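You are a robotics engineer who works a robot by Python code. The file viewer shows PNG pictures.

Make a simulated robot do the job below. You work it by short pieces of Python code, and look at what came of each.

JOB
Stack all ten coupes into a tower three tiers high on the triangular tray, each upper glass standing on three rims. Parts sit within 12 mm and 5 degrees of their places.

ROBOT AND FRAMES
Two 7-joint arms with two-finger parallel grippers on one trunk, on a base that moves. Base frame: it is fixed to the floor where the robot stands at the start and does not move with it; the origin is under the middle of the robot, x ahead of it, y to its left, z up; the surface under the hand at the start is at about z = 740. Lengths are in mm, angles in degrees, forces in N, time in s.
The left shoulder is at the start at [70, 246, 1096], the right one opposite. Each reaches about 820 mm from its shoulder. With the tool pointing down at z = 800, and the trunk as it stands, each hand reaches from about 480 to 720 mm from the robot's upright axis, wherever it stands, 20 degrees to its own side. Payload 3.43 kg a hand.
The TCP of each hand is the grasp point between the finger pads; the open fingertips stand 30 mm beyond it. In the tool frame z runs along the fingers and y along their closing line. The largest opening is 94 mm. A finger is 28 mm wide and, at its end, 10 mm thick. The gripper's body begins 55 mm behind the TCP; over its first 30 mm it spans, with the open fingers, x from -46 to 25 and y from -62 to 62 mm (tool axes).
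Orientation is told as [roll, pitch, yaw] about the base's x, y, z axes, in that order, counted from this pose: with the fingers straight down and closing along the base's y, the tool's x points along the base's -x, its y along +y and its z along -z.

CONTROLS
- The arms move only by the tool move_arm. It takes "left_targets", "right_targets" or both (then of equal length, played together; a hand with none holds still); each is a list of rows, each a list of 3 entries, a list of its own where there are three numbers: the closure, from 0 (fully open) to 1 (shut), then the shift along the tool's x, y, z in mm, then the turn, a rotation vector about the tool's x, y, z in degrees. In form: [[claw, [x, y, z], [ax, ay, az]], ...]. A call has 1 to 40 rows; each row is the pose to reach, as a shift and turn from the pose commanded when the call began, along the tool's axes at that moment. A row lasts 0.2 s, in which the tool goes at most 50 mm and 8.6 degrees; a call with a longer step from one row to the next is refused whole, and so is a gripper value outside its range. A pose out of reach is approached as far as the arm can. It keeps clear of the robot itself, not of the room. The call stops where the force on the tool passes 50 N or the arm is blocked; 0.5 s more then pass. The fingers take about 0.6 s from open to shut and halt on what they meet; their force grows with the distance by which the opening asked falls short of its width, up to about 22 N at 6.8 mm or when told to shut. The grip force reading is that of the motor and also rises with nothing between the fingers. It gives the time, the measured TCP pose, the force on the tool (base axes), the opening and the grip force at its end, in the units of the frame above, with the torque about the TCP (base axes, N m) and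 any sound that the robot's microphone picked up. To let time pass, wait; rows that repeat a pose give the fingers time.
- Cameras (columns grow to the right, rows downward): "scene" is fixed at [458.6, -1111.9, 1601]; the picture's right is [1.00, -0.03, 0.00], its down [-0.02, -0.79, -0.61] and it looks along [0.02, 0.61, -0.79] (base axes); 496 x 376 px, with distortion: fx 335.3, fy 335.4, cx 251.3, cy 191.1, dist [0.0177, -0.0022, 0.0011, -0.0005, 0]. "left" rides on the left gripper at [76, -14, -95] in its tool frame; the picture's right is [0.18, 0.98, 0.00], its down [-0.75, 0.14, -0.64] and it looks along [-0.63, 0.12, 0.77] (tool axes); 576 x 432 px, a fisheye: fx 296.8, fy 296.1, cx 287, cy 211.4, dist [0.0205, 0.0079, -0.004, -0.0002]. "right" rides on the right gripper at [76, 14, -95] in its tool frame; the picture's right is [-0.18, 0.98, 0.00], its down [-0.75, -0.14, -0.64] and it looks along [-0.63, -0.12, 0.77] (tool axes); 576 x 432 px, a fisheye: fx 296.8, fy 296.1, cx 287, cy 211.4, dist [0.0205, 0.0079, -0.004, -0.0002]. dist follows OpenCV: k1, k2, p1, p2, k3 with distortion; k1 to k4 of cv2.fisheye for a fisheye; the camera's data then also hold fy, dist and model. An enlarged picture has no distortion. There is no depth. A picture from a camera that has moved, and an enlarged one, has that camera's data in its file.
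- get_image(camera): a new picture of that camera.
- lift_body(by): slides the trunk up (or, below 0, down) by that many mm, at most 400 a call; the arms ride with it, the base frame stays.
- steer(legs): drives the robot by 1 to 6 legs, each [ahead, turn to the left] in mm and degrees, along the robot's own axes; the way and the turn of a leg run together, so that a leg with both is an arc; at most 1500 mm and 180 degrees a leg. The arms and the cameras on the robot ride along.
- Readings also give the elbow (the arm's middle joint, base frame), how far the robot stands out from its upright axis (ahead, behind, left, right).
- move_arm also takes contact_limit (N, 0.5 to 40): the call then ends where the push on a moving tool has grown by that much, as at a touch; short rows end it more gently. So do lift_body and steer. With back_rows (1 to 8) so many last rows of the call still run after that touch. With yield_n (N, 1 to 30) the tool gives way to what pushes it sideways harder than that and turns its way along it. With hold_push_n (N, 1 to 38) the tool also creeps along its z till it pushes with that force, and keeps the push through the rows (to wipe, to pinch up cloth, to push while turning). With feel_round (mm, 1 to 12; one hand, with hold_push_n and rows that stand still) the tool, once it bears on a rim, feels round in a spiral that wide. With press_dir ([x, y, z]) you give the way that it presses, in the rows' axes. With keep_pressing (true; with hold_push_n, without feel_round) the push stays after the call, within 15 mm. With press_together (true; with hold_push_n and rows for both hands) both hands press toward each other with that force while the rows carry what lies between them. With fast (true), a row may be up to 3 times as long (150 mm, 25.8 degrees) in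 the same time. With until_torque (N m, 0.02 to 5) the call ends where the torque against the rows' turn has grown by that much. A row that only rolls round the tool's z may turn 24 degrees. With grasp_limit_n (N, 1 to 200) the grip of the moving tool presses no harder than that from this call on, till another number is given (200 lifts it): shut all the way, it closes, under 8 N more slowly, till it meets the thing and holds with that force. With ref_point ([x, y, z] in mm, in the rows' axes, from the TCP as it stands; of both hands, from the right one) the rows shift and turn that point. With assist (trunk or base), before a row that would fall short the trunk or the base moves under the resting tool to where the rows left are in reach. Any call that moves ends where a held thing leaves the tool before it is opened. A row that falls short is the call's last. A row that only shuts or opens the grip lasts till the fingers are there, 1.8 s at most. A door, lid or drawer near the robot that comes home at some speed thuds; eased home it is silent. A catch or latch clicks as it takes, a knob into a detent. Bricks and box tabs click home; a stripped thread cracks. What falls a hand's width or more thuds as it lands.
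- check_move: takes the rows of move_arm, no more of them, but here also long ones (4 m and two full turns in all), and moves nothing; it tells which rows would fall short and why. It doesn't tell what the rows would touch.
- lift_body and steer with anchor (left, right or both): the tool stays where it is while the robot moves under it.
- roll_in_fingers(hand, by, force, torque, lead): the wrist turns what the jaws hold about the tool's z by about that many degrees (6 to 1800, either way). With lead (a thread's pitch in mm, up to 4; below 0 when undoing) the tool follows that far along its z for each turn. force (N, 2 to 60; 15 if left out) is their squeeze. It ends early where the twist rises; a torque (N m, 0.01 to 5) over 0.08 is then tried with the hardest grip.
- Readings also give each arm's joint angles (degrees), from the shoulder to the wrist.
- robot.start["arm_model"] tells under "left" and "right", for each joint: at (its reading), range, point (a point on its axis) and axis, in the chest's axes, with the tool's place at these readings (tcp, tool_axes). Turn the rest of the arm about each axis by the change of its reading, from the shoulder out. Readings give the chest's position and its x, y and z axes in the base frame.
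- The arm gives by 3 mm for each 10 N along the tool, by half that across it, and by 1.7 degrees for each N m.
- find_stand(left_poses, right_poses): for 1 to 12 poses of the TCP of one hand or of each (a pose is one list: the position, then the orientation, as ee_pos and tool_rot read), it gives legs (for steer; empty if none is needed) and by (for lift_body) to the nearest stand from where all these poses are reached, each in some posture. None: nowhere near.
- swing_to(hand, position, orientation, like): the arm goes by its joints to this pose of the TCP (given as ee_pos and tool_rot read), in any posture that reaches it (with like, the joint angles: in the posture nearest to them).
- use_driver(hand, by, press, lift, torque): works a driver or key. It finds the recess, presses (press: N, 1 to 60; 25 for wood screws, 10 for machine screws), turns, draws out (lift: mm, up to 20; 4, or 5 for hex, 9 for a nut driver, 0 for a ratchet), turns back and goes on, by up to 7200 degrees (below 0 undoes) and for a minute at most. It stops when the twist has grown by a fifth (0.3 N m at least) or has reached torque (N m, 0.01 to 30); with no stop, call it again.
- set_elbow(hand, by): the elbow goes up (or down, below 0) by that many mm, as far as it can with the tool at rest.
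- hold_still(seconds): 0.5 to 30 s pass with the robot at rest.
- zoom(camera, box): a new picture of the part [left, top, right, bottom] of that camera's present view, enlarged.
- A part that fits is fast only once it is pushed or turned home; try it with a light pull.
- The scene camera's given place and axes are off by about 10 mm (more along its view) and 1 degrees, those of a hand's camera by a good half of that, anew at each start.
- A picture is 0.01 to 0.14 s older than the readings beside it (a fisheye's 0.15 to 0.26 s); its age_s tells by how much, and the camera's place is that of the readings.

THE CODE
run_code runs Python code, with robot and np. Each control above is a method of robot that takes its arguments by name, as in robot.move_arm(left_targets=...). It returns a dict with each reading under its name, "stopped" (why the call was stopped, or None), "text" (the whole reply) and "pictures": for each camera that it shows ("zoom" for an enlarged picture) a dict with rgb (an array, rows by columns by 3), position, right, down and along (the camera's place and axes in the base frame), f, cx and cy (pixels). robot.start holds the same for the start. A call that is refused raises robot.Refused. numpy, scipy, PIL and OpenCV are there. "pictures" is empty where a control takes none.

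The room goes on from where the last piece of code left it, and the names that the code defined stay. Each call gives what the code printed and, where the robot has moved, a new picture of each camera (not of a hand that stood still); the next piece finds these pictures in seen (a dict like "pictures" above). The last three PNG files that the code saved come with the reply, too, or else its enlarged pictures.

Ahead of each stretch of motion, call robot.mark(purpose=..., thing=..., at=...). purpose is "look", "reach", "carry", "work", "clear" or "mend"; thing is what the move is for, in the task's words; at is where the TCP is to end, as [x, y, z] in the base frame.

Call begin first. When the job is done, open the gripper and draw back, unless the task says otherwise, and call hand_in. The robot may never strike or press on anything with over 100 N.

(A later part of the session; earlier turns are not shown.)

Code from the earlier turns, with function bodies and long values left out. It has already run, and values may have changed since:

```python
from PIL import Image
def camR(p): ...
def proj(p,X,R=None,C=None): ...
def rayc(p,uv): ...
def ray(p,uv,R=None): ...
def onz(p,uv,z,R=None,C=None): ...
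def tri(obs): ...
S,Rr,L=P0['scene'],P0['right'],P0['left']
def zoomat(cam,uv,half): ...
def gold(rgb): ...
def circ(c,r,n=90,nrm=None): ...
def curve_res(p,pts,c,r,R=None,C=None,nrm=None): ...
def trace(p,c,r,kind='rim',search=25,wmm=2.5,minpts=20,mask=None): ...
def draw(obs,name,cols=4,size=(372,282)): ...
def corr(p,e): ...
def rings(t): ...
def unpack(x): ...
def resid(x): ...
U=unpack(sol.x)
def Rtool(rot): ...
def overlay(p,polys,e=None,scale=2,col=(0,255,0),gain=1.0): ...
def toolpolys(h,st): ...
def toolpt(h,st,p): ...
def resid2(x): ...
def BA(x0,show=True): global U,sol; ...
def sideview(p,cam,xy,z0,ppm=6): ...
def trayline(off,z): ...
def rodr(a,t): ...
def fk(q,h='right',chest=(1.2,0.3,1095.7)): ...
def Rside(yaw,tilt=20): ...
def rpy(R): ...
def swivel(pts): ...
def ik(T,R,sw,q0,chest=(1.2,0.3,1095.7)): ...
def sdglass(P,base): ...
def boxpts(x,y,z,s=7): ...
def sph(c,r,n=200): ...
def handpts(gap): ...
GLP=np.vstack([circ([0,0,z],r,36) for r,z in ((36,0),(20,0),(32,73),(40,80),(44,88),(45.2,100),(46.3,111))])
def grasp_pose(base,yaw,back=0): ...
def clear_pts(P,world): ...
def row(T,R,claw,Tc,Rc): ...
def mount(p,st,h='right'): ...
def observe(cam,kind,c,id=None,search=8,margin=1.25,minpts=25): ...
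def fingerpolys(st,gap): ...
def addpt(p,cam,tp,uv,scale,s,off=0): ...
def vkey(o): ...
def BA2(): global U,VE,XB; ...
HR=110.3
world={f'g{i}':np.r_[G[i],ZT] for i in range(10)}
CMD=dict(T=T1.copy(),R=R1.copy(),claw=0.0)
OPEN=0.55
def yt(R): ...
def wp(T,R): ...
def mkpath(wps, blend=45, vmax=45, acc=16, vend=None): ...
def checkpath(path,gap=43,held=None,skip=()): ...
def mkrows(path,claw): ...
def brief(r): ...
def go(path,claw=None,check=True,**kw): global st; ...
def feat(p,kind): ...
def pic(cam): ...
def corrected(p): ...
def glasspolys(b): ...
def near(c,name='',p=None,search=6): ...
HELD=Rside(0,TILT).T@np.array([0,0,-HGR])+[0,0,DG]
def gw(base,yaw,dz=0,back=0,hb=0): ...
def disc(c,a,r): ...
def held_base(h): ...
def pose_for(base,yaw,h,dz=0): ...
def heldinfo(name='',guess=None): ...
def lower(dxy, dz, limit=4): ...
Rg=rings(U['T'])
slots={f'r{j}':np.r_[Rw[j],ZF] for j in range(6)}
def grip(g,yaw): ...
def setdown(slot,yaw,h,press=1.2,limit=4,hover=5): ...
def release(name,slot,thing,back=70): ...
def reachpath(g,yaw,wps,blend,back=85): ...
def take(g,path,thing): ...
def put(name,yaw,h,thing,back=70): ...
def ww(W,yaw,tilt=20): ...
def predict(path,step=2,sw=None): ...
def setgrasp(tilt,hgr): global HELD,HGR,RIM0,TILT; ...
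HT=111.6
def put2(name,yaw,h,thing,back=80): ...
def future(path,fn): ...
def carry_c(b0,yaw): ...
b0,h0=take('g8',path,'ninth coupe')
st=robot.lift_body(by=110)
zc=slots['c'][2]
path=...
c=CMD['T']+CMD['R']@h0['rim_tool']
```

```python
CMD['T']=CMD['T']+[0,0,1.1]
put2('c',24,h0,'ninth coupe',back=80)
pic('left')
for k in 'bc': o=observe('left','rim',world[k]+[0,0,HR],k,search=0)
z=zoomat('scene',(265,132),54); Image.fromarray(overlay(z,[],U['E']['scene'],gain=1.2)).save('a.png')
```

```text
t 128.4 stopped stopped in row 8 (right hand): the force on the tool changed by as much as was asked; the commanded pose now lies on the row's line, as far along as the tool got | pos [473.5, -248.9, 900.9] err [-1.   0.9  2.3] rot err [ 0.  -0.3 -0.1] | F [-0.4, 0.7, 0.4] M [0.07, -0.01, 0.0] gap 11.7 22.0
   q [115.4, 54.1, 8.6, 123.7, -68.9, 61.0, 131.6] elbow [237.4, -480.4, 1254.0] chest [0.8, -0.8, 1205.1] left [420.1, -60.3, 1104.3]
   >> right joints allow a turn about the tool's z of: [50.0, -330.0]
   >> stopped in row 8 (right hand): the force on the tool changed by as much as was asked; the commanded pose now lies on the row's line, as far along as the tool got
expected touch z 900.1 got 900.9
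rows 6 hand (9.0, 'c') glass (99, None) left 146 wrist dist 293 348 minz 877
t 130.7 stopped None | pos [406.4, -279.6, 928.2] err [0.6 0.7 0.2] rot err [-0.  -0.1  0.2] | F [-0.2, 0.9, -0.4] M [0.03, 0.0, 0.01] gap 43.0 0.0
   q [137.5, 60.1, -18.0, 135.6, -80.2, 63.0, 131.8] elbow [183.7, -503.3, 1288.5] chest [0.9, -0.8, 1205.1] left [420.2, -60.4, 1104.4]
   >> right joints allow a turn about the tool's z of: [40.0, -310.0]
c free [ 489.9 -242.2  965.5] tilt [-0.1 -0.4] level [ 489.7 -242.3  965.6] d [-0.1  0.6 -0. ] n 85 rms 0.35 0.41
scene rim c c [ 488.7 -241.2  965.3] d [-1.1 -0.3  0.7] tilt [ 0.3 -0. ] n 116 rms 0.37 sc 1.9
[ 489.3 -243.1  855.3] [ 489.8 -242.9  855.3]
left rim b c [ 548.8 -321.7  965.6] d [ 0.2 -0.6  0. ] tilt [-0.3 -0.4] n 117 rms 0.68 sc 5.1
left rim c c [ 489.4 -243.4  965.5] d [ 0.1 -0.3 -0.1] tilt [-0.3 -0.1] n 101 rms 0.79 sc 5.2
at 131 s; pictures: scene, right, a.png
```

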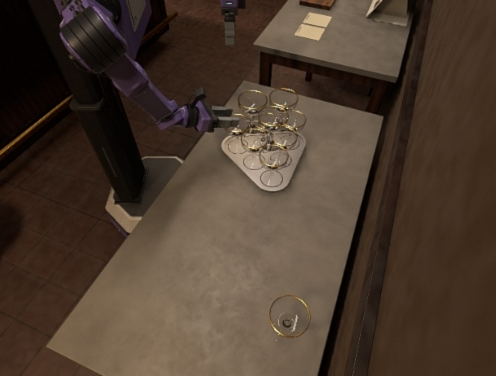

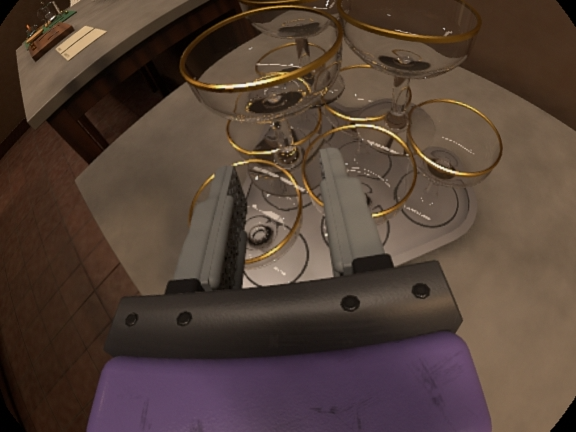

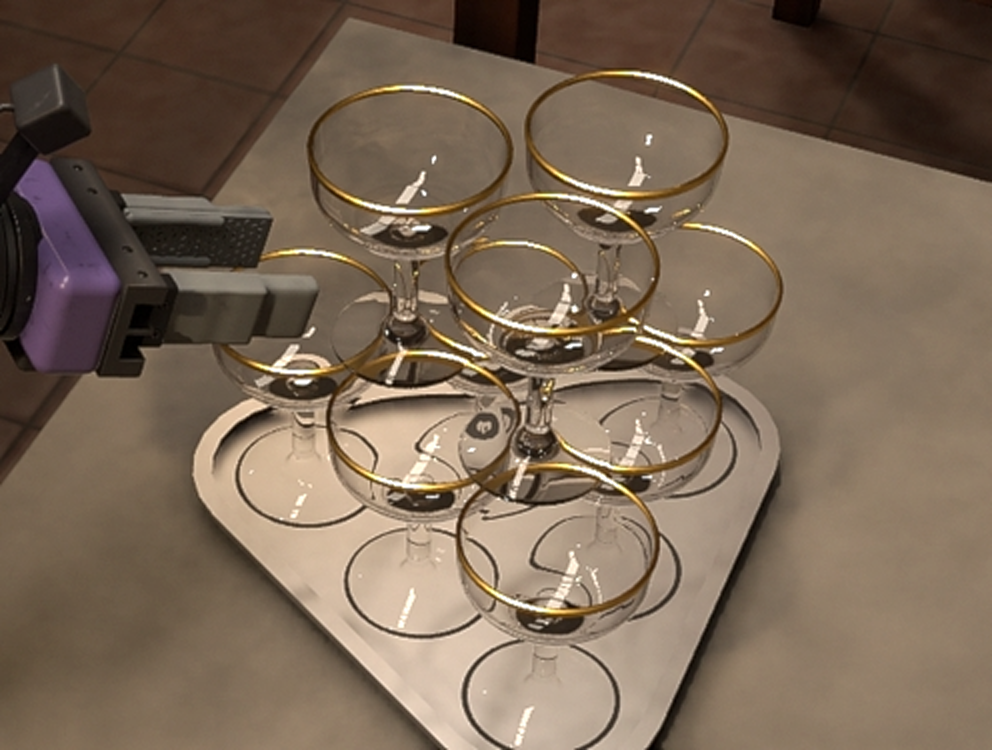

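```python
print('chest corner',[ (lambda d:S['position']+d*(y-S['position'][1])/d[1])(ray(S,(139,91))[0]) for y in (-120,-180)])
for D,yaw in ((220,-60),(240,-62),(260,-64),(240,-54)):
    b9=world['g9']+[0,0,D]
    path=mkpath([np.r_[400,-400,950,18,20],gw(b9,yaw,0.5,100)],blend=70,acc=18)
    p2=future(path,lambda:mkpath([gw(b9,yaw,0.5)],vmax=28,acc=14))
    print(D,yaw); checkpath(path[1:]+p2); predict(path+p2,7,30); print(robot.check_move(right_targets=mkrows(path+p2,OPEN))['text'])
```

```text
chest corner [array([  97. , -120. ,  887.4]), array([ 118.9, -180. ,  930.6])]
220 -60
rows 26 hand (21.9, 'c') glass (99, None) left 172 wrist dist 293 617 minz 905
swivel 30 min cam 60
    [175.  59. -55. 127. -86.  54. 155.] [  99. -508. 1331.] 0.0 - None cam 78
    [167.  56. -40. 109. -33.  48. 146.] [ 126. -498. 1342.] 0.0 - None cam 78
    [143.  57. -15.  79.  14.  44. 122.] [ 183. -495. 1308.] 0.0 - None cam 76
    [ 94.  57.  26.  32.  39.  21. 105.] [ 239. -484. 1189.] 0.0 - None cam 60
every row is in reach
240 -62
rows 26 hand (21.9, 'c') glass (99, None) left 172 wrist dist 293 614 minz 905
swivel 30 min cam 61
    [175.  59. -55. 127. -85.  54. 155.] [  99. -507. 1334.] 0.0 - None cam 78
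    [168.  54. -40. 110. -29.  48. 144.] [ 125. -493. 1351.] 0.0 - None cam 78
    [145.  55. -16.  79.  20.  45. 117.] [ 184. -490. 1318.] 0.0 - None cam 76
    [ 99.  57.  22.  34.  43.  24. 100.] [ 240. -484. 1205.] 0.0 - None cam 61
every row is in reach
260 -64
rows 26 hand (21.9, 'c') glass (99, None) left 172 wrist dist 293 612 minz 905
swivel 30 min cam 62
    [175.  58. -54. 128. -84.  54. 155.] [  99. -505. 1337.] 0.0 - None cam 78
    [169.  52. -39. 111. -25.  47. 143.] [ 125. -487. 1360.] 0.0 - None cam 78
    [147.  54. -16.  79.  25.  46. 113.] [ 186. -485. 1328.] 0.0 - None cam 76
    [104.  56.  18.  36.  47.  27.  96.] [ 240. -483. 1218.] 0.0 - None cam 62
every row is in reach
240 -54
rows 25 hand (21.9, 'c') glass (99, None) left 172 wrist dist 293 610 minz 905
swivel 30 min cam 58
    [174.  60. -55. 128. -91.  54. 156.] [ 101. -509. 1329.] 0.0 - None cam 78
    [173.  55. -46. 111. -44.  44. 153.] [ 108. -496. 1350.] 0.0 - None cam 78
    [153.  57. -24.  82.   7.  36. 128.] [ 161. -497. 1323.] 0.0 - None cam 74
    [103.  60.  18.  38.  29.  15. 115.] [ 225. -494. 1212.] 0.0 - None cam 58
every row is in reach
at 131 s; pictures: scene
```

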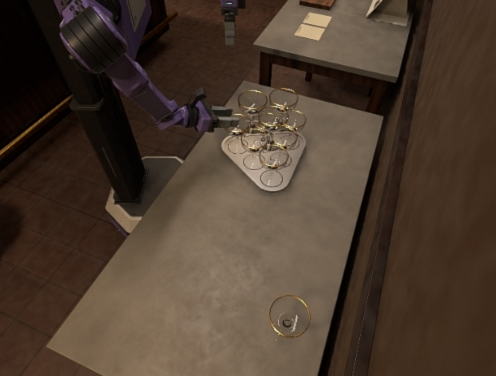

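```python
D,yaw9=250,-62
path=mkpath([np.r_[402,-400,950,16,20],gw(world['g9']+[0,0,D],yaw9,0.5,100)],blend=70,acc=18)
a,b=checkpath(path[1:]); assert a>15
robot.mark(purpose='reach',thing='tenth coupe',at=gw(world['g9'],yaw9)[:3].round().tolist())
go(path); assert not st['stopped'] and np.abs(np.array(st['right_ee_pos'])-CMD['T']).max()<3
LP=toolpt('left',st,[0,0,0])+handpts(94)@Rtool(st['left_tool_rot']).T
print([clear_pts(LP-[0,0,d],world) for d in (100,175,250)],[clear_pts(CMD['T']-[0,0,d]+handpts(43)@CMD['R'].T,world) for d in (150,180,210,250)])
assert st['right_elbow'][2]-D>880
st=robot.lift_body(by=-D); CMD['T']=CMD['T']-[0,0,D]; brief(st)
o=near(world['g9']+[0,0,HR],'g9')
```

```text
rows 19 hand (21.9, 'c') glass (99, None) left 172 wrist dist 293 517 minz 905
t 135.4 stopped None | pos [510.9, -772.1, 1067.9] err [-0.3 -0.1  0. ] rot err [ 0.3 -0.1 -0.1] | F [0.0, 0.8, -0.3] M [0.01, 0.02, 0.0] gap 43.0 0.1
   q [137.6, 39.3, -28.0, 79.7, 25.7, 34.5, 140.5] elbow [233.0, -441.8, 1349.5] chest [0.9, -0.8, 1205.1] left [420.2, -60.4, 1104.4]
   >> right joints allow a turn about the tool's z of: [90.0, -360.0]
[(88.5, 'c'), (70.4, 'r0'), (54.4, 'r0')] [(61.9, 'g9'), (45.6, 'g9'), (35.7, 'g9'), (36.9, 'g9')]
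t 139.1 stopped None | pos [511.4, -771.4, 819.7] err [0.2 0.6 1.8] rot err [ 0.3 -0.1 -0.1] | F [0.2, -0.1, 0.1] M [-0.03, -0.01, -0.03] gap 43.0 0.2
   q [137.5, 38.9, -28.2, 79.7, 25.8, 34.3, 141.0] elbow [234.6, -440.3, 1098.4] chest [0.2, -0.6, 957.0] left [420.4, -60.7, 854.6]
g9 free [ 563.4 -868.6  850.9] tilt [-0.5 -0.1] level [ 563.1 -868.2  851.1] d [0.1 1.3 1.6] n 88 rms 0.32 0.38
at 139 s; pictures: scene, right, left
```

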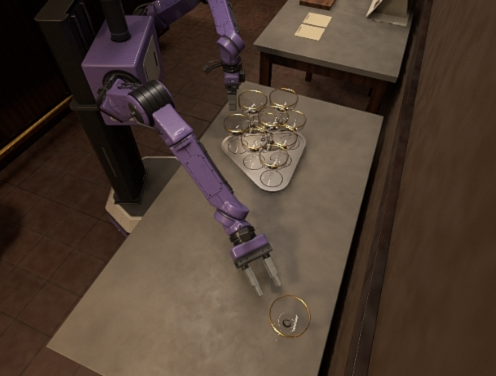

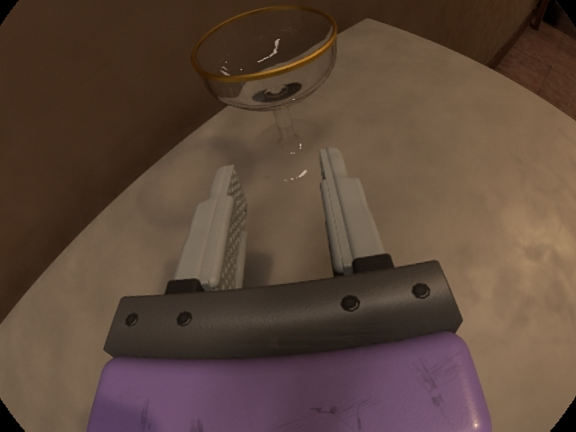

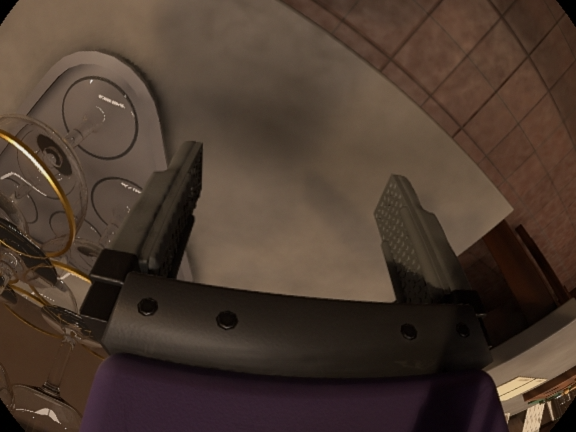

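```python
path=mkpath([gw(world['g9'],yaw9,0.5)],vmax=26,acc=14,vend=6); a,b=checkpath(path); predict(path,3); assert a>5
b0,h0=take('g9',path,'tenth coupe')
assert abs(h0['off'][0])<4.5 and abs(h0['lean'][0])<1.5
slots['top']=np.mean([world[k] for k in 'abc'],0)+[0,0,HT]; print(slots['top'])
robot.mark(purpose='carry',thing='tenth coupe, to the top of the tower',at=gw(slots['top'],15)[:3].round().tolist())
st=robot.lift_body(by=285); CMD['T']=CMD['T']+[0,0,285]; brief(st)
h=heldinfo('lifted')
zc=slots['top'][2]
path=mkpath([gw(slots['top']+[0,-15,0],15,45),gw(slots['top'],15,13)],blend=[28],vmax=45,acc=13)
a,b=checkpath(path,12,HELD); predict(path,4); print([clear_pts(GLP+T+R@HELD,world)[0] for T,R in path])
print(robot.check_move(right_targets=mkrows(path+[grasp_pose(slots['top'],15,k) for k in (0,40,80)],1))['text'])
```

```text
rows 7 hand (9.6, 'g9') glass (99, None) left 438 wrist dist 518 613 minz 760
swivel 5 min cam 60
    [136.  40. -27.  78.  26.  34. 141.] [ 238. -443. 1091.] 0.0 - None cam 74
    [117.  47. -15.  52.  40.  23. 130.] [ 254. -464. 1018.] 0.0 - None cam 67
    [103.  49.  -5.  35.  59.  18. 113.] [ 259. -468.  971.] 0.0 - None cam 60
t 141.8 stopped None | pos [556.3, -854.7, 785.1] err [1.  0.3 1.4] rot err [ 0.2 -0.1  0.1] | F [-0.9, 0.4, 0.5] M [-0.04, 0.03, 0.01] gap 11.7 22.4
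   q [102.2, 45.1, -16.3, 34.9, 68.3, 13.9, 117.6] elbow [271.9, -455.7, 969.6] chest [0.1, -0.6, 957.0] left [420.3, -60.7, 854.1]
   >> right joints allow a turn about the tool's z of: [80.0, -360.0]
gripped held rim off (fwd,left,up) [1.15, 0.7, -1.18] lean deg (fwd,left) [-0.0, 0.29] n 94 rms 0.53
[ 541.7 -264.9  966.9]
t 145.8 stopped None | pos [557.1, -855.1, 1068.5] err [ 1.8 -0.1 -0.2] rot err [ 0.3  0.  -0. ] | F [0.1, -0.2, -1.3] M [0.03, 0.02, -0.01] gap 11.7 21.8
   q [101.9, 44.2, -18.9, 34.7, 71.3, 12.9, 118.0] elbow [271.9, -454.5, 1254.8] chest [1.1, -0.7, 1239.3] left [419.3, -61.0, 1138.7]
lifted held rim off (fwd,left,up) [1.06, 0.61, -0.77] lean deg (fwd,left) [-0.33, 0.23] n 83 rms 0.62
rows 22 hand (34.2, 'a') glass (13.6, 'a') left 112 wrist dist 319 612 minz 1000
swivel -11 min cam 59
    [110.  42. -24.  47.  37.  15. 150.] [ 276. -448. 1285.] 0.0 - None cam 62
    [ 129.   29.  -34.   86.  -16.   38. -174.] [ 277. -403. 1373.] 0.0 - None cam 76
    [ 136.   20.  -33.  109.  -36.   58. -176.] [ 275. -359. 1415.] 0.0 - None cam 78
    [139.  11. -27. 123. -48.  71. 177.] [ 276. -315. 1434.] 0.0 - None cam 75
    [139.   2. -18. 130. -54.  78. 173.] [ 281. -267. 1440.] 0.0 254 r0 cam 71
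    [133.  -0. -13. 128. -51.  82. 168.] [ 303. -253. 1415.] 0.0 216 r0 cam 68
[99, 99, 99, 99, 99, 99, 99, 99, 99, 99, 182.4, 113.7, 82.6, 57.3, 48.1, 47.4, 46.7, 46.1, 39.7, 26.6, 16.9, 13.6]
every row is in reach
at 146 s; pictures: scene, right, left
```

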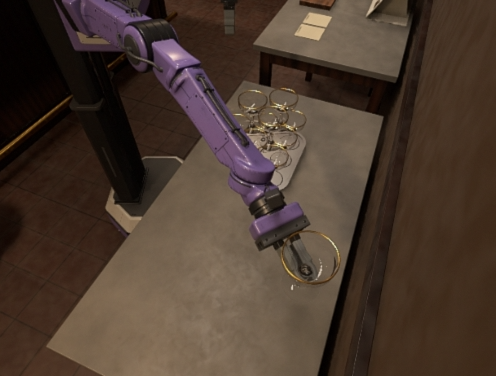

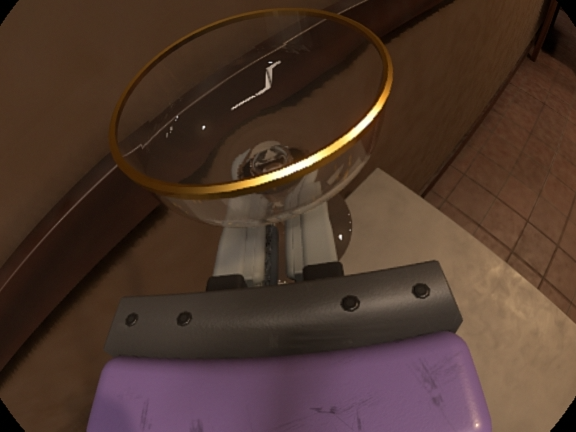

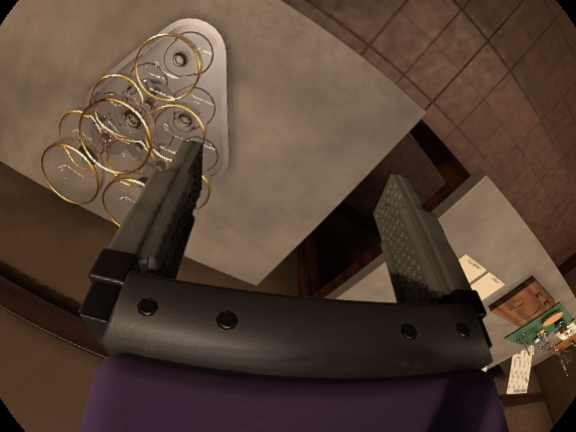

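```python
path=mkpath([gw([548,-560,zc],-48,52),gw(slots['top']+[0,-15,0],15,45),gw(slots['top'],15,14)],blend=[100,28],vmax=45,acc=12)
a,b=checkpath(path,12,HELD); predict(path,4,0); assert min(a,b)>13
go(path); h=heldinfo('carried')
c=CMD['T']+CMD['R']@h0['rim_tool']; pic('left'); o=observe('scene','rim',c,0,search=4); o=observe('left','rim',c,0,search=4)
z=zoomat('scene',(262,110),58); Image.fromarray(overlay(z,[],U['E']['scene'],gain=1.2)).save('a.png')
```

```text
rows 23 hand (35.2, 'a') glass (14.6, 'a') left 111 wrist dist 316 612 minz 1001
swivel 0 min cam 61
    [119.  42. -20.  59.  31.  25. 143.] [ 266. -449. 1315.] 0.0 - None cam 70
    [135.  26. -24.  98.  13.  47. 154.] [ 270. -385. 1401.] 0.0 - None cam 78
    [141.  16. -19. 120.  -3.  61. 159.] [ 268. -336. 1435.] 0.0 257 r3 cam 77
    [143.  13. -17. 129. -31.  68. 164.] [ 263. -322. 1445.] 0.0 - None cam 74
    [142.  11. -14. 131. -51.  72. 166.] [ 267. -308. 1445.] 0.0 253 r0 cam 73
    [135.  10. -10. 129. -51.  77. 161.] [ 293. -301. 1420.] 0.0 218 r0 cam 70
t 150.7 stopped None | pos [524.9, -270.1, 1026.0] err [-0.9 -1.   1.1] rot err [-0.1 -0.   0. ] | F [0.6, 0.5, -1.8] M [0.01, 0.0, -0.02] gap 11.7 21.8
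   q [137.4, 29.1, -3.8, 128.6, -50.5, 65.8, 148.0] elbow [261.9, -388.5, 1407.6] chest [0.8, -0.6, 1241.0] left [420.3, -60.3, 1139.1]
   >> right joints allow a turn about the tool's z of: [70.0, -130.0]
carried held rim off (fwd,left,up) [1.09, 0.74, -1.17] lean deg (fwd,left) [-0.06, 0.88] n 90 rms 0.55
scene rim 0 c [ 540.5 -263.1 1091.6] d [-2.1  0.8  1.6] tilt [ 0.2 -0.1] n 88 rms 0.51 sc 2.2
left rim 0 c [ 541.3 -266.8 1093.4] d [-1.3 -2.9  3.4] tilt [-0.2 -0.3] n 106 rms 0.61 sc 5.0
at 151 s; pictures: scene, right, a.png
```

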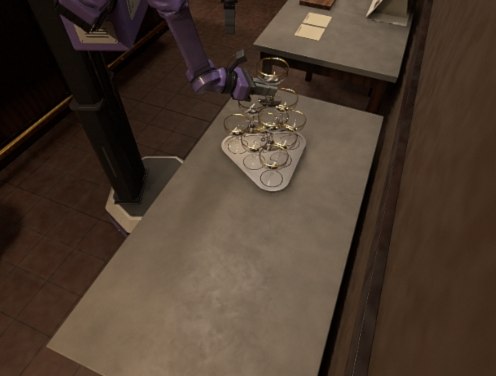

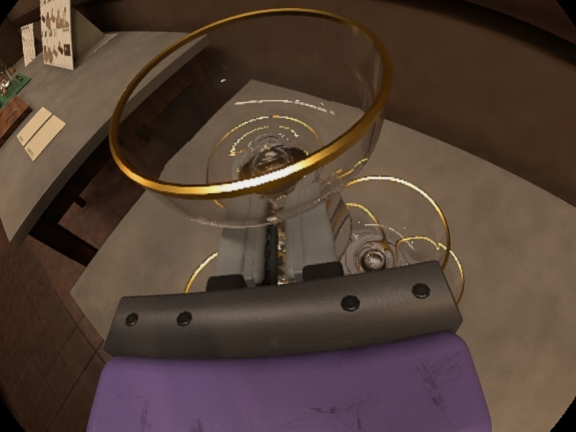

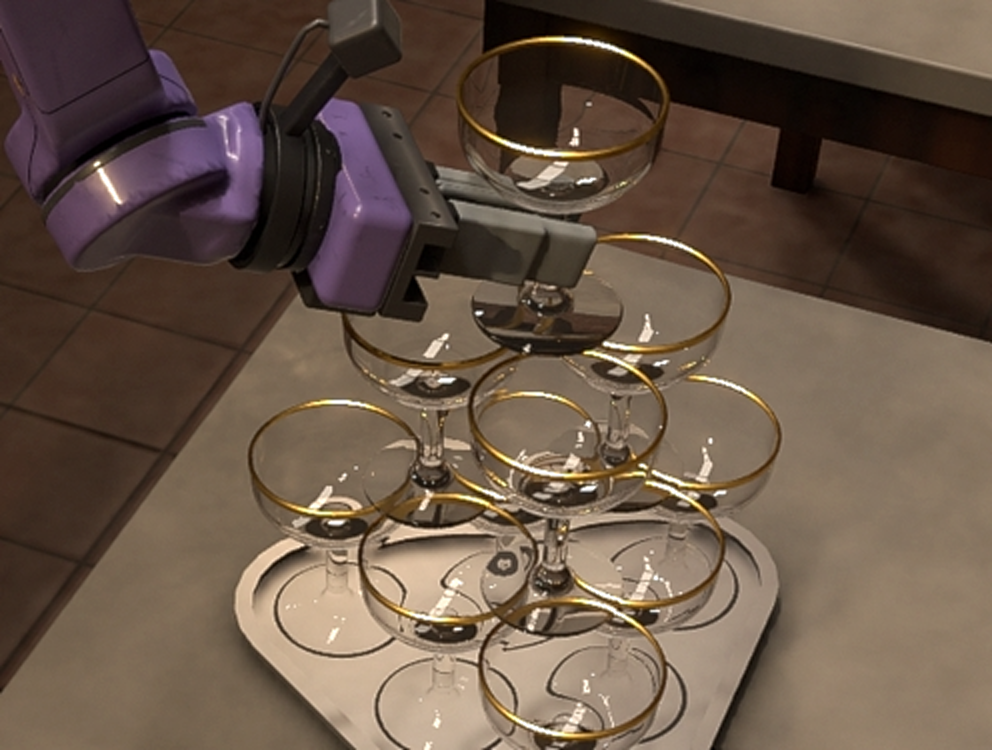

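```python
CMD['T']=CMD['T']+[-0.7,-0.9,1.5]
hh=dict(h0); hh['off']=h0['off']-[0.6,0,0]
Te=setdown(slots['top'],15,hh,press=1.8,limit=3)
h=heldinfo('down'); pic('left')
o=observe('scene','rim',slots['top']+[0,1,HR],'top',search=0); o=observe('left','rim',slots['top']+[0,0,HR],'top',search=0)
z=zoomat('scene',(262,110),58); Image.fromarray(overlay(z,[],U['E']['scene'],gain=1.2)).save('a.png')
```

```text
t 152.3 stopped stopped in row 5 (right hand): the force on the tool changed by as much as was asked; the commanded pose now lies on the row's line, as far along as the tool got | pos [526.7, -268.1, 1014.1] err [1.4 1.2 3.8] rot err [-0.1  0.1  0. ] | F [-0.1, 1.8, -1.3] M [-0.02, 0.02, 0.01] gap 11.7 21.9
   q [134.6, 28.7, -3.1, 127.4, -51.0, 67.6, 147.5] elbow [272.0, -387.7, 1396.6] chest [0.7, -1.7, 1241.0] left [420.6, -60.4, 1139.0]
   >> right joints allow a turn about the tool's z of: [70.0, -140.0]
   >> stopped in row 5 (right hand): the force on the tool changed by as much as was asked; the commanded pose now lies on the row's line, as far along as the tool got
expected touch z 1012.1 got 1014.1
down held rim off (fwd,left,up) [1.03, 0.73, -1.14] lean deg (fwd,left) [0.02, 0.88] n 88 rms 0.57
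scene rim top c [ 541.4 -262.4 1078.7] d [-0.3  1.5  1.5] tilt [ 0.2 -0. ] n 91 rms 0.45 sc 2.1
left rim top c [ 542.4 -265.  1077.3] d [ 0.7 -0.1  0.1] tilt [-0.3 -0.3] n 100 rms 0.75 sc 5.2
at 152 s; pictures: scene, right, a.png
```

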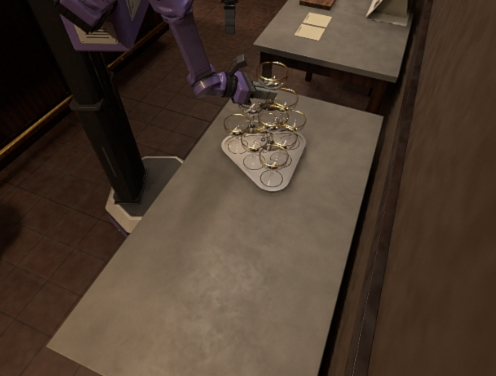

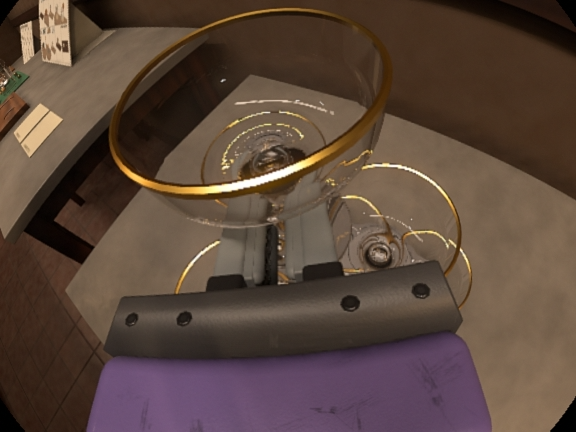

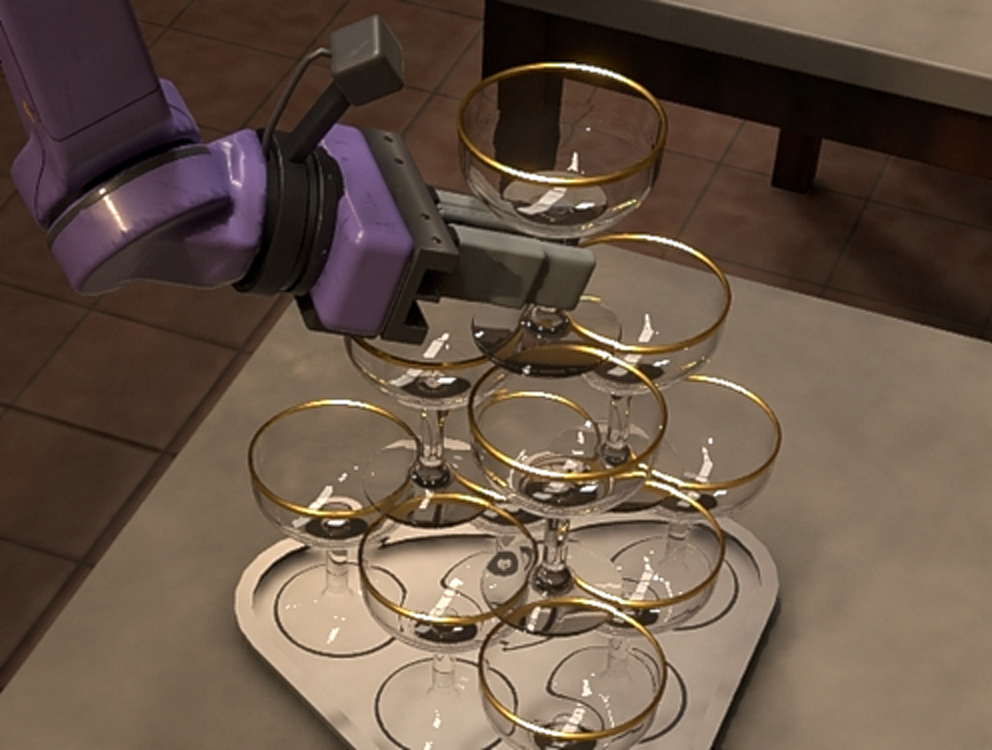

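```python
st=robot.hold_still(seconds=0.5); brief(st)
```

```text
t 152.8 stopped None | pos [526.8, -268.0, 1014.4] err [1.5 1.3 0.6] rot err [-0.1  0.1 -0.1] | F [-0.1, 0.6, -1.2] M [0.02, 0.03, -0.02] gap 11.7 21.7
   q [134.6, 28.6, -3.1, 127.3, -51.0, 67.5, 147.5] elbow [273.2, -385.6, 1397.6] chest [0.6, -1.6, 1241.1] left [420.5, -60.3, 1139.1]
at 153 s; pictures: scene
```

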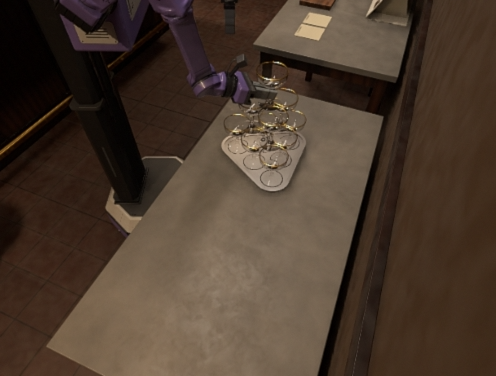

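```python
go([(CMD['T']-[0,0,1.1],CMD['R'])])
if st['right_wrist_force'][2]>-0.4:
    CMD['T']=CMD['T']+[0.7,0.6,0]
    world['top']=slots['top'].copy(); T=CMD['T'].copy(); R=CMD['R']
    path=mkpath([wp(T-85*R[:,2],Rside(19,20)),np.r_[425,-450,1055,12,20]],blend=22,vmax=38,acc=14)
    a,b=checkpath(path); predict(path,3); print([clear_pts(Ti+handpts(43)@Ri.T,world) for Ti,Ri in path])
    print(robot.check_move(right_targets=mkrows(path,OPEN))['text'])
```

```text
t 153.2 stopped None | pos [526.5, -268.0, 1014.0] err [1.2 1.3 1.3] rot err [-0.1 -0.  -0.1] | F [0.2, -0.3, 1.2] M [0.02, 0.04, 0.02] gap 11.7 22.2
   q [134.4, 28.7, -3.0, 127.3, -51.1, 67.6, 147.5] elbow [270.1, -387.3, 1396.6] chest [-0.1, 0.1, 1239.4] left [420.1, -60.2, 1139.3]
   >> right joints allow a turn about the tool's z of: [70.0, -140.0]
rows 12 hand (7.6, 'top') glass (99, None) left 116 wrist dist 271 334 minz 989
swivel 20 min cam 74
    [143.  33. -12. 136. -60.  68. 147.] [ 237. -407. 1415.] 0.0 - None cam 74
    [156.  38. -29. 139. -73.  65. 152.] [ 182. -436. 1429.] 0.0 - None cam 75
    [168.  43. -46. 132. -88.  59. 165.] [ 132. -458. 1429.] 0.0 - None cam 77
    [171.  44. -50. 129. -93.  58. 170.] [ 119. -463. 1428.] 0.0 - None cam 78
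[(8.2, 'top'), (7.9, 'top'), (8.0, 'top'), (16.7, 'top'), (27.7, 'top'), (37.2, 'top'), (55.1, 'top'), (78.1, 'top'), (96.4, 'b'), (106.0, 'b'), (112.5, 'b'), (114.7, 'b')]
every row is in reach
at 153 s; pictures: scene
```

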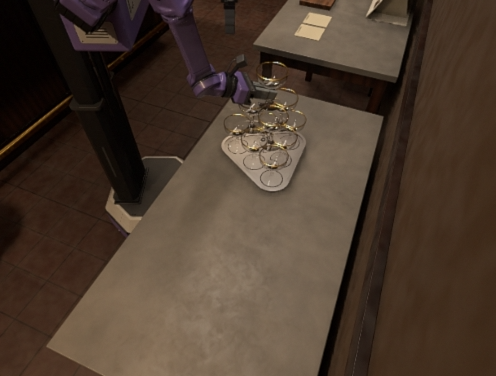

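```python
path=mkpath([wp(T-85*R[:,2],Rside(19,20)),np.r_[435,-480,1055,-14,20]],blend=22,vmax=38,acc=14)
a,b=checkpath(path); assert a>5
cl=[OPEN if clear_pts(Ti+handpts(94)@Ri.T,world)[0]<40 else 0.0 for Ti,Ri in path]; print(cl,[clear_pts(Ti+handpts(43)@Ri.T,world)[0] for Ti,Ri in path])
robot.mark(purpose='clear',thing='top coupe of the tower',at=path[-1][0].round().tolist())
go([(T,R)]+path,[OPEN]+cl)
st=robot.hold_still(seconds=2); brief(st)
pic('left'); pic('scene')
ideal={f'r{j}':Rg[j] for j in range(6)}; ideal.update(a=Rg[[1,2,4]].mean(0),b=Rg[[3,4,5]].mean(0),c=Rg[[0,1,3]].mean(0),top=Rg.mean(0))
for k in ideal:
    o=observe('scene','rim',world[k]+[0,2,HR-1.5],k,search=0)
    if o:
        d=o['c']-o['pc']['position']; c=o['c']+d*(world[k][2]+HR-o['c'][2])/d[2]; print('     off its place',(c[:2]-ideal[k]),'lean',round(np.degrees(np.linalg.norm(o['nrm'])),1))
for k in ('r0','c','top'): o=observe('left','rim',world[k]+[0,0,HR],k,search=0)
z=zoomat('scene',(265,126),72); Image.fromarray(overlay(z,[],U['E']['scene'],gain=1.2)).save('a.png')
Image.fromarray(overlay(z,[circ(np.r_[ideal[k],world[k][2]+HR],U['rr']) for k in ideal],U['E']['scene'],gain=1.2)).save('b.png')
z=zoomat('left',(115,130),115); Image.fromarray(overlay(z,[],U['E']['left'],gain=1.6,scale=1.5)).save('c.png')
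```

```text
rows 14 hand (7.6, 'top') glass (99, None) left 116 wrist dist 268 334 minz 989
[0.55, 0.55, 0.55, 0.55, 0.55, 0.55, 0.55, 0.0, 0.0, 0.0, 0.0, 0.0, 0.0, 0.0] [8.2, 7.9, 9.0, 18.6, 26.4, 30.3, 40.7, 59.2, 79.4, 92.3, 105.9, 117.1, 133.9, 190.6]
t 157.1 stopped None | pos [435.6, -480.9, 1054.3] err [ 0.6 -0.9 -0.7] rot err [-0.1 -0.1  0.2] | F [0.7, -0.4, 0.5] M [0.01, 0.01, -0.03] gap 94.0 0.0
   q [156.0, 32.0, -38.7, 135.0, -53.4, 71.6, 157.5] elbow [185.8, -416.0, 1445.7] chest [0.1, -0.1, 1239.8] left [420.2, -60.3, 1139.2]
   >> right joints allow a turn about the tool's z of: [20.0, -210.0]
t 159.1 stopped None | pos [435.5, -480.8, 1054.3] err [ 0.5 -0.8 -0.7] rot err [-0.   0.1  0.1] | F [-0.9, -0.1, -0.4] M [0.01, 0.0, -0.04] gap 94.0 0.2
   q [156.0, 32.0, -38.6, 135.0, -53.3, 71.6, 157.5] elbow [185.8, -416.0, 1445.7] chest [0.1, -0.0, 1239.8] left [420.2, -60.3, 1139.2]
scene rim r0 c [ 436.2 -190.4  827.5] d [ -2.   28.6 -25. ] tilt [1.6 0.9] n 59 rms 0.26 sc 1.8
     off its place [-3.8 -0.6] lean 1.8
scene rim r1 c [ 539.1 -173.6  824.7] d [  3.7  33.3 -27.8] tilt [-1.6 -3.2] n 21 rms 0.36 sc 1.7
     off its place [-0.2  1.2] lean 3.6
scene rim r2 c [ 634.1 -191.3  848.4] d [ 1.   4.  -4.1] tilt [ 0.5 -0.3] n 66 rms 0.25 sc 1.7
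     off its place [1.  0.5] lean 0.5
scene rim r3 c [ 496.7 -291.6  847.5] d [-0.1  5.6 -5. ] tilt [ 0.9 -0.4] n 69 rms 0.4 sc 1.8
     off its place [-1.8 -0.4] lean 1.0
scene rim r4 c [ 575.7 -365.6  929.8] d [-17.7 -80.9  77.3] tilt [-1.1  4.2] n 44 rms 0.34 sc 1.8
     off its place [-5.   4.6] lean 4.3
scene rim r5 c [ 556.  -373.5  851. ] d [ 0.2  1.3 -1.5] tilt [ 0.8 -0.2] n 99 rms 0.32 sc 1.9
     off its place [-0.1 -1. ] lean 0.8
scene rim a c [ 596.  -184.8  933.8] d [  8.8  43.6 -30.3] tilt [2.5 0.6] n 63 rms 0.37 sc 1.9
     off its place [2.2 3.4] lean 2.6
scene rim b c [ 548.5 -319.   964.8] d [-0.1  0.1  0.7] tilt [ 0.7 -0. ] n 82 rms 0.34 sc 2.0
     off its place [-0.9  0.1] lean 0.7
scene rim c c [ 488.8 -240.4  964.8] d [-0.5  0.6  0.7] tilt [ 0.3 -0.2] n 85 rms 0.4 sc 1.9
     off its place [-3.   1.5] lean 0.4
scene rim top c [ 541.8 -257.8 1075.9] d [0.1 5.1 0.2] tilt [0.5 0.1] n 74 rms 0.5 sc 2.1
     off its place [-1.2  5.1] lean 0.5
left rim r0 c [ 438.8 -221.4  852.4] d [ 0.6 -0.4 -1.6] tilt [-0.3 -0.8] n 112 rms 0.48 sc 5.2
left rim c c [ 489.8 -244.1  964.5] d [ 0.5 -1.  -1.1] tilt [-0.4 -0.8] n 106 rms 0.76 sc 5.2
left rim top c [ 542.4 -265.1 1077.3] d [ 0.7 -0.2  0.1] tilt [-0.4 -0.6] n 102 rms 1.03 sc 5.2
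at 159 s; pictures: scene, right, a.png, b.png, c.png
```

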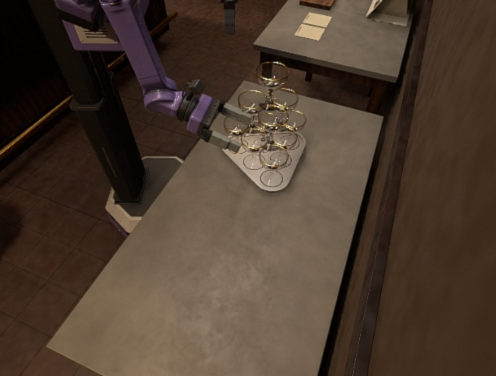

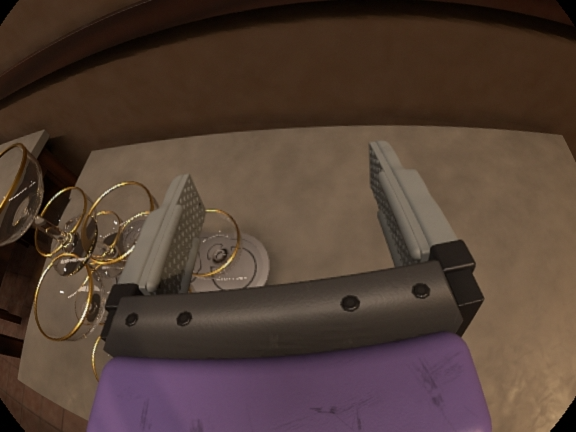

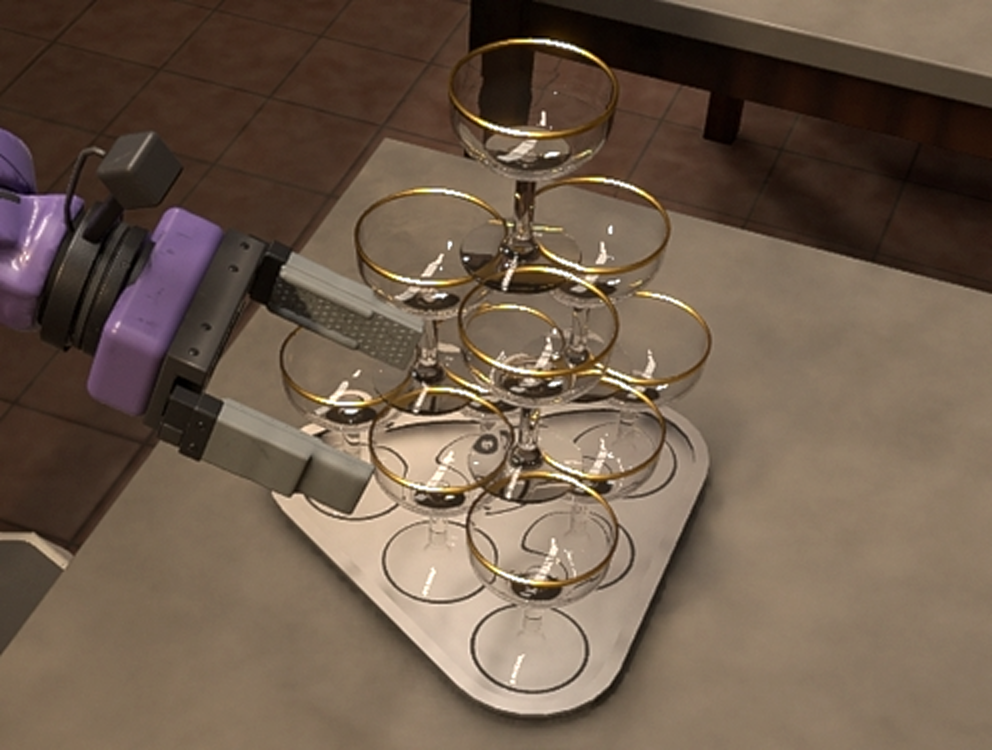

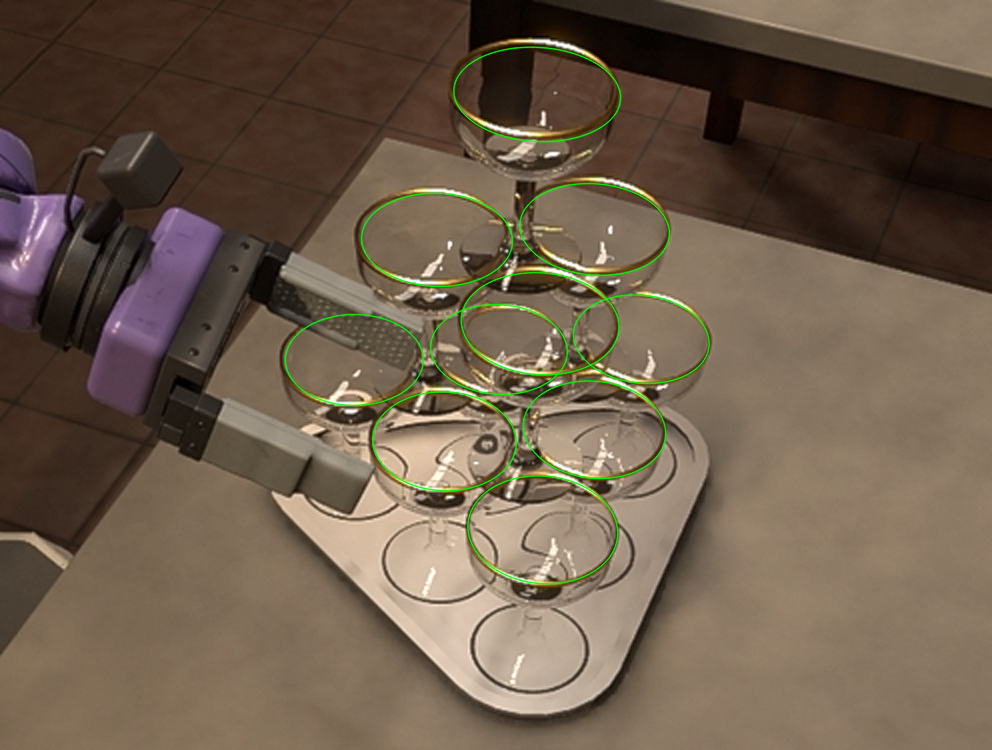

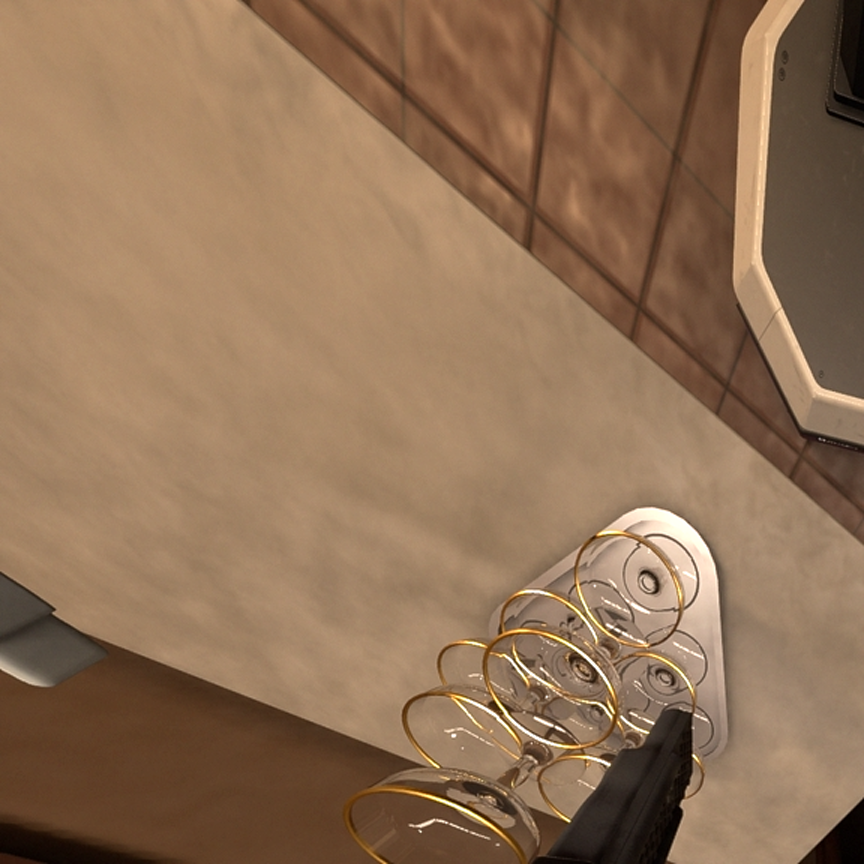

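Request:
hand_in()

```text
Handed in.
```

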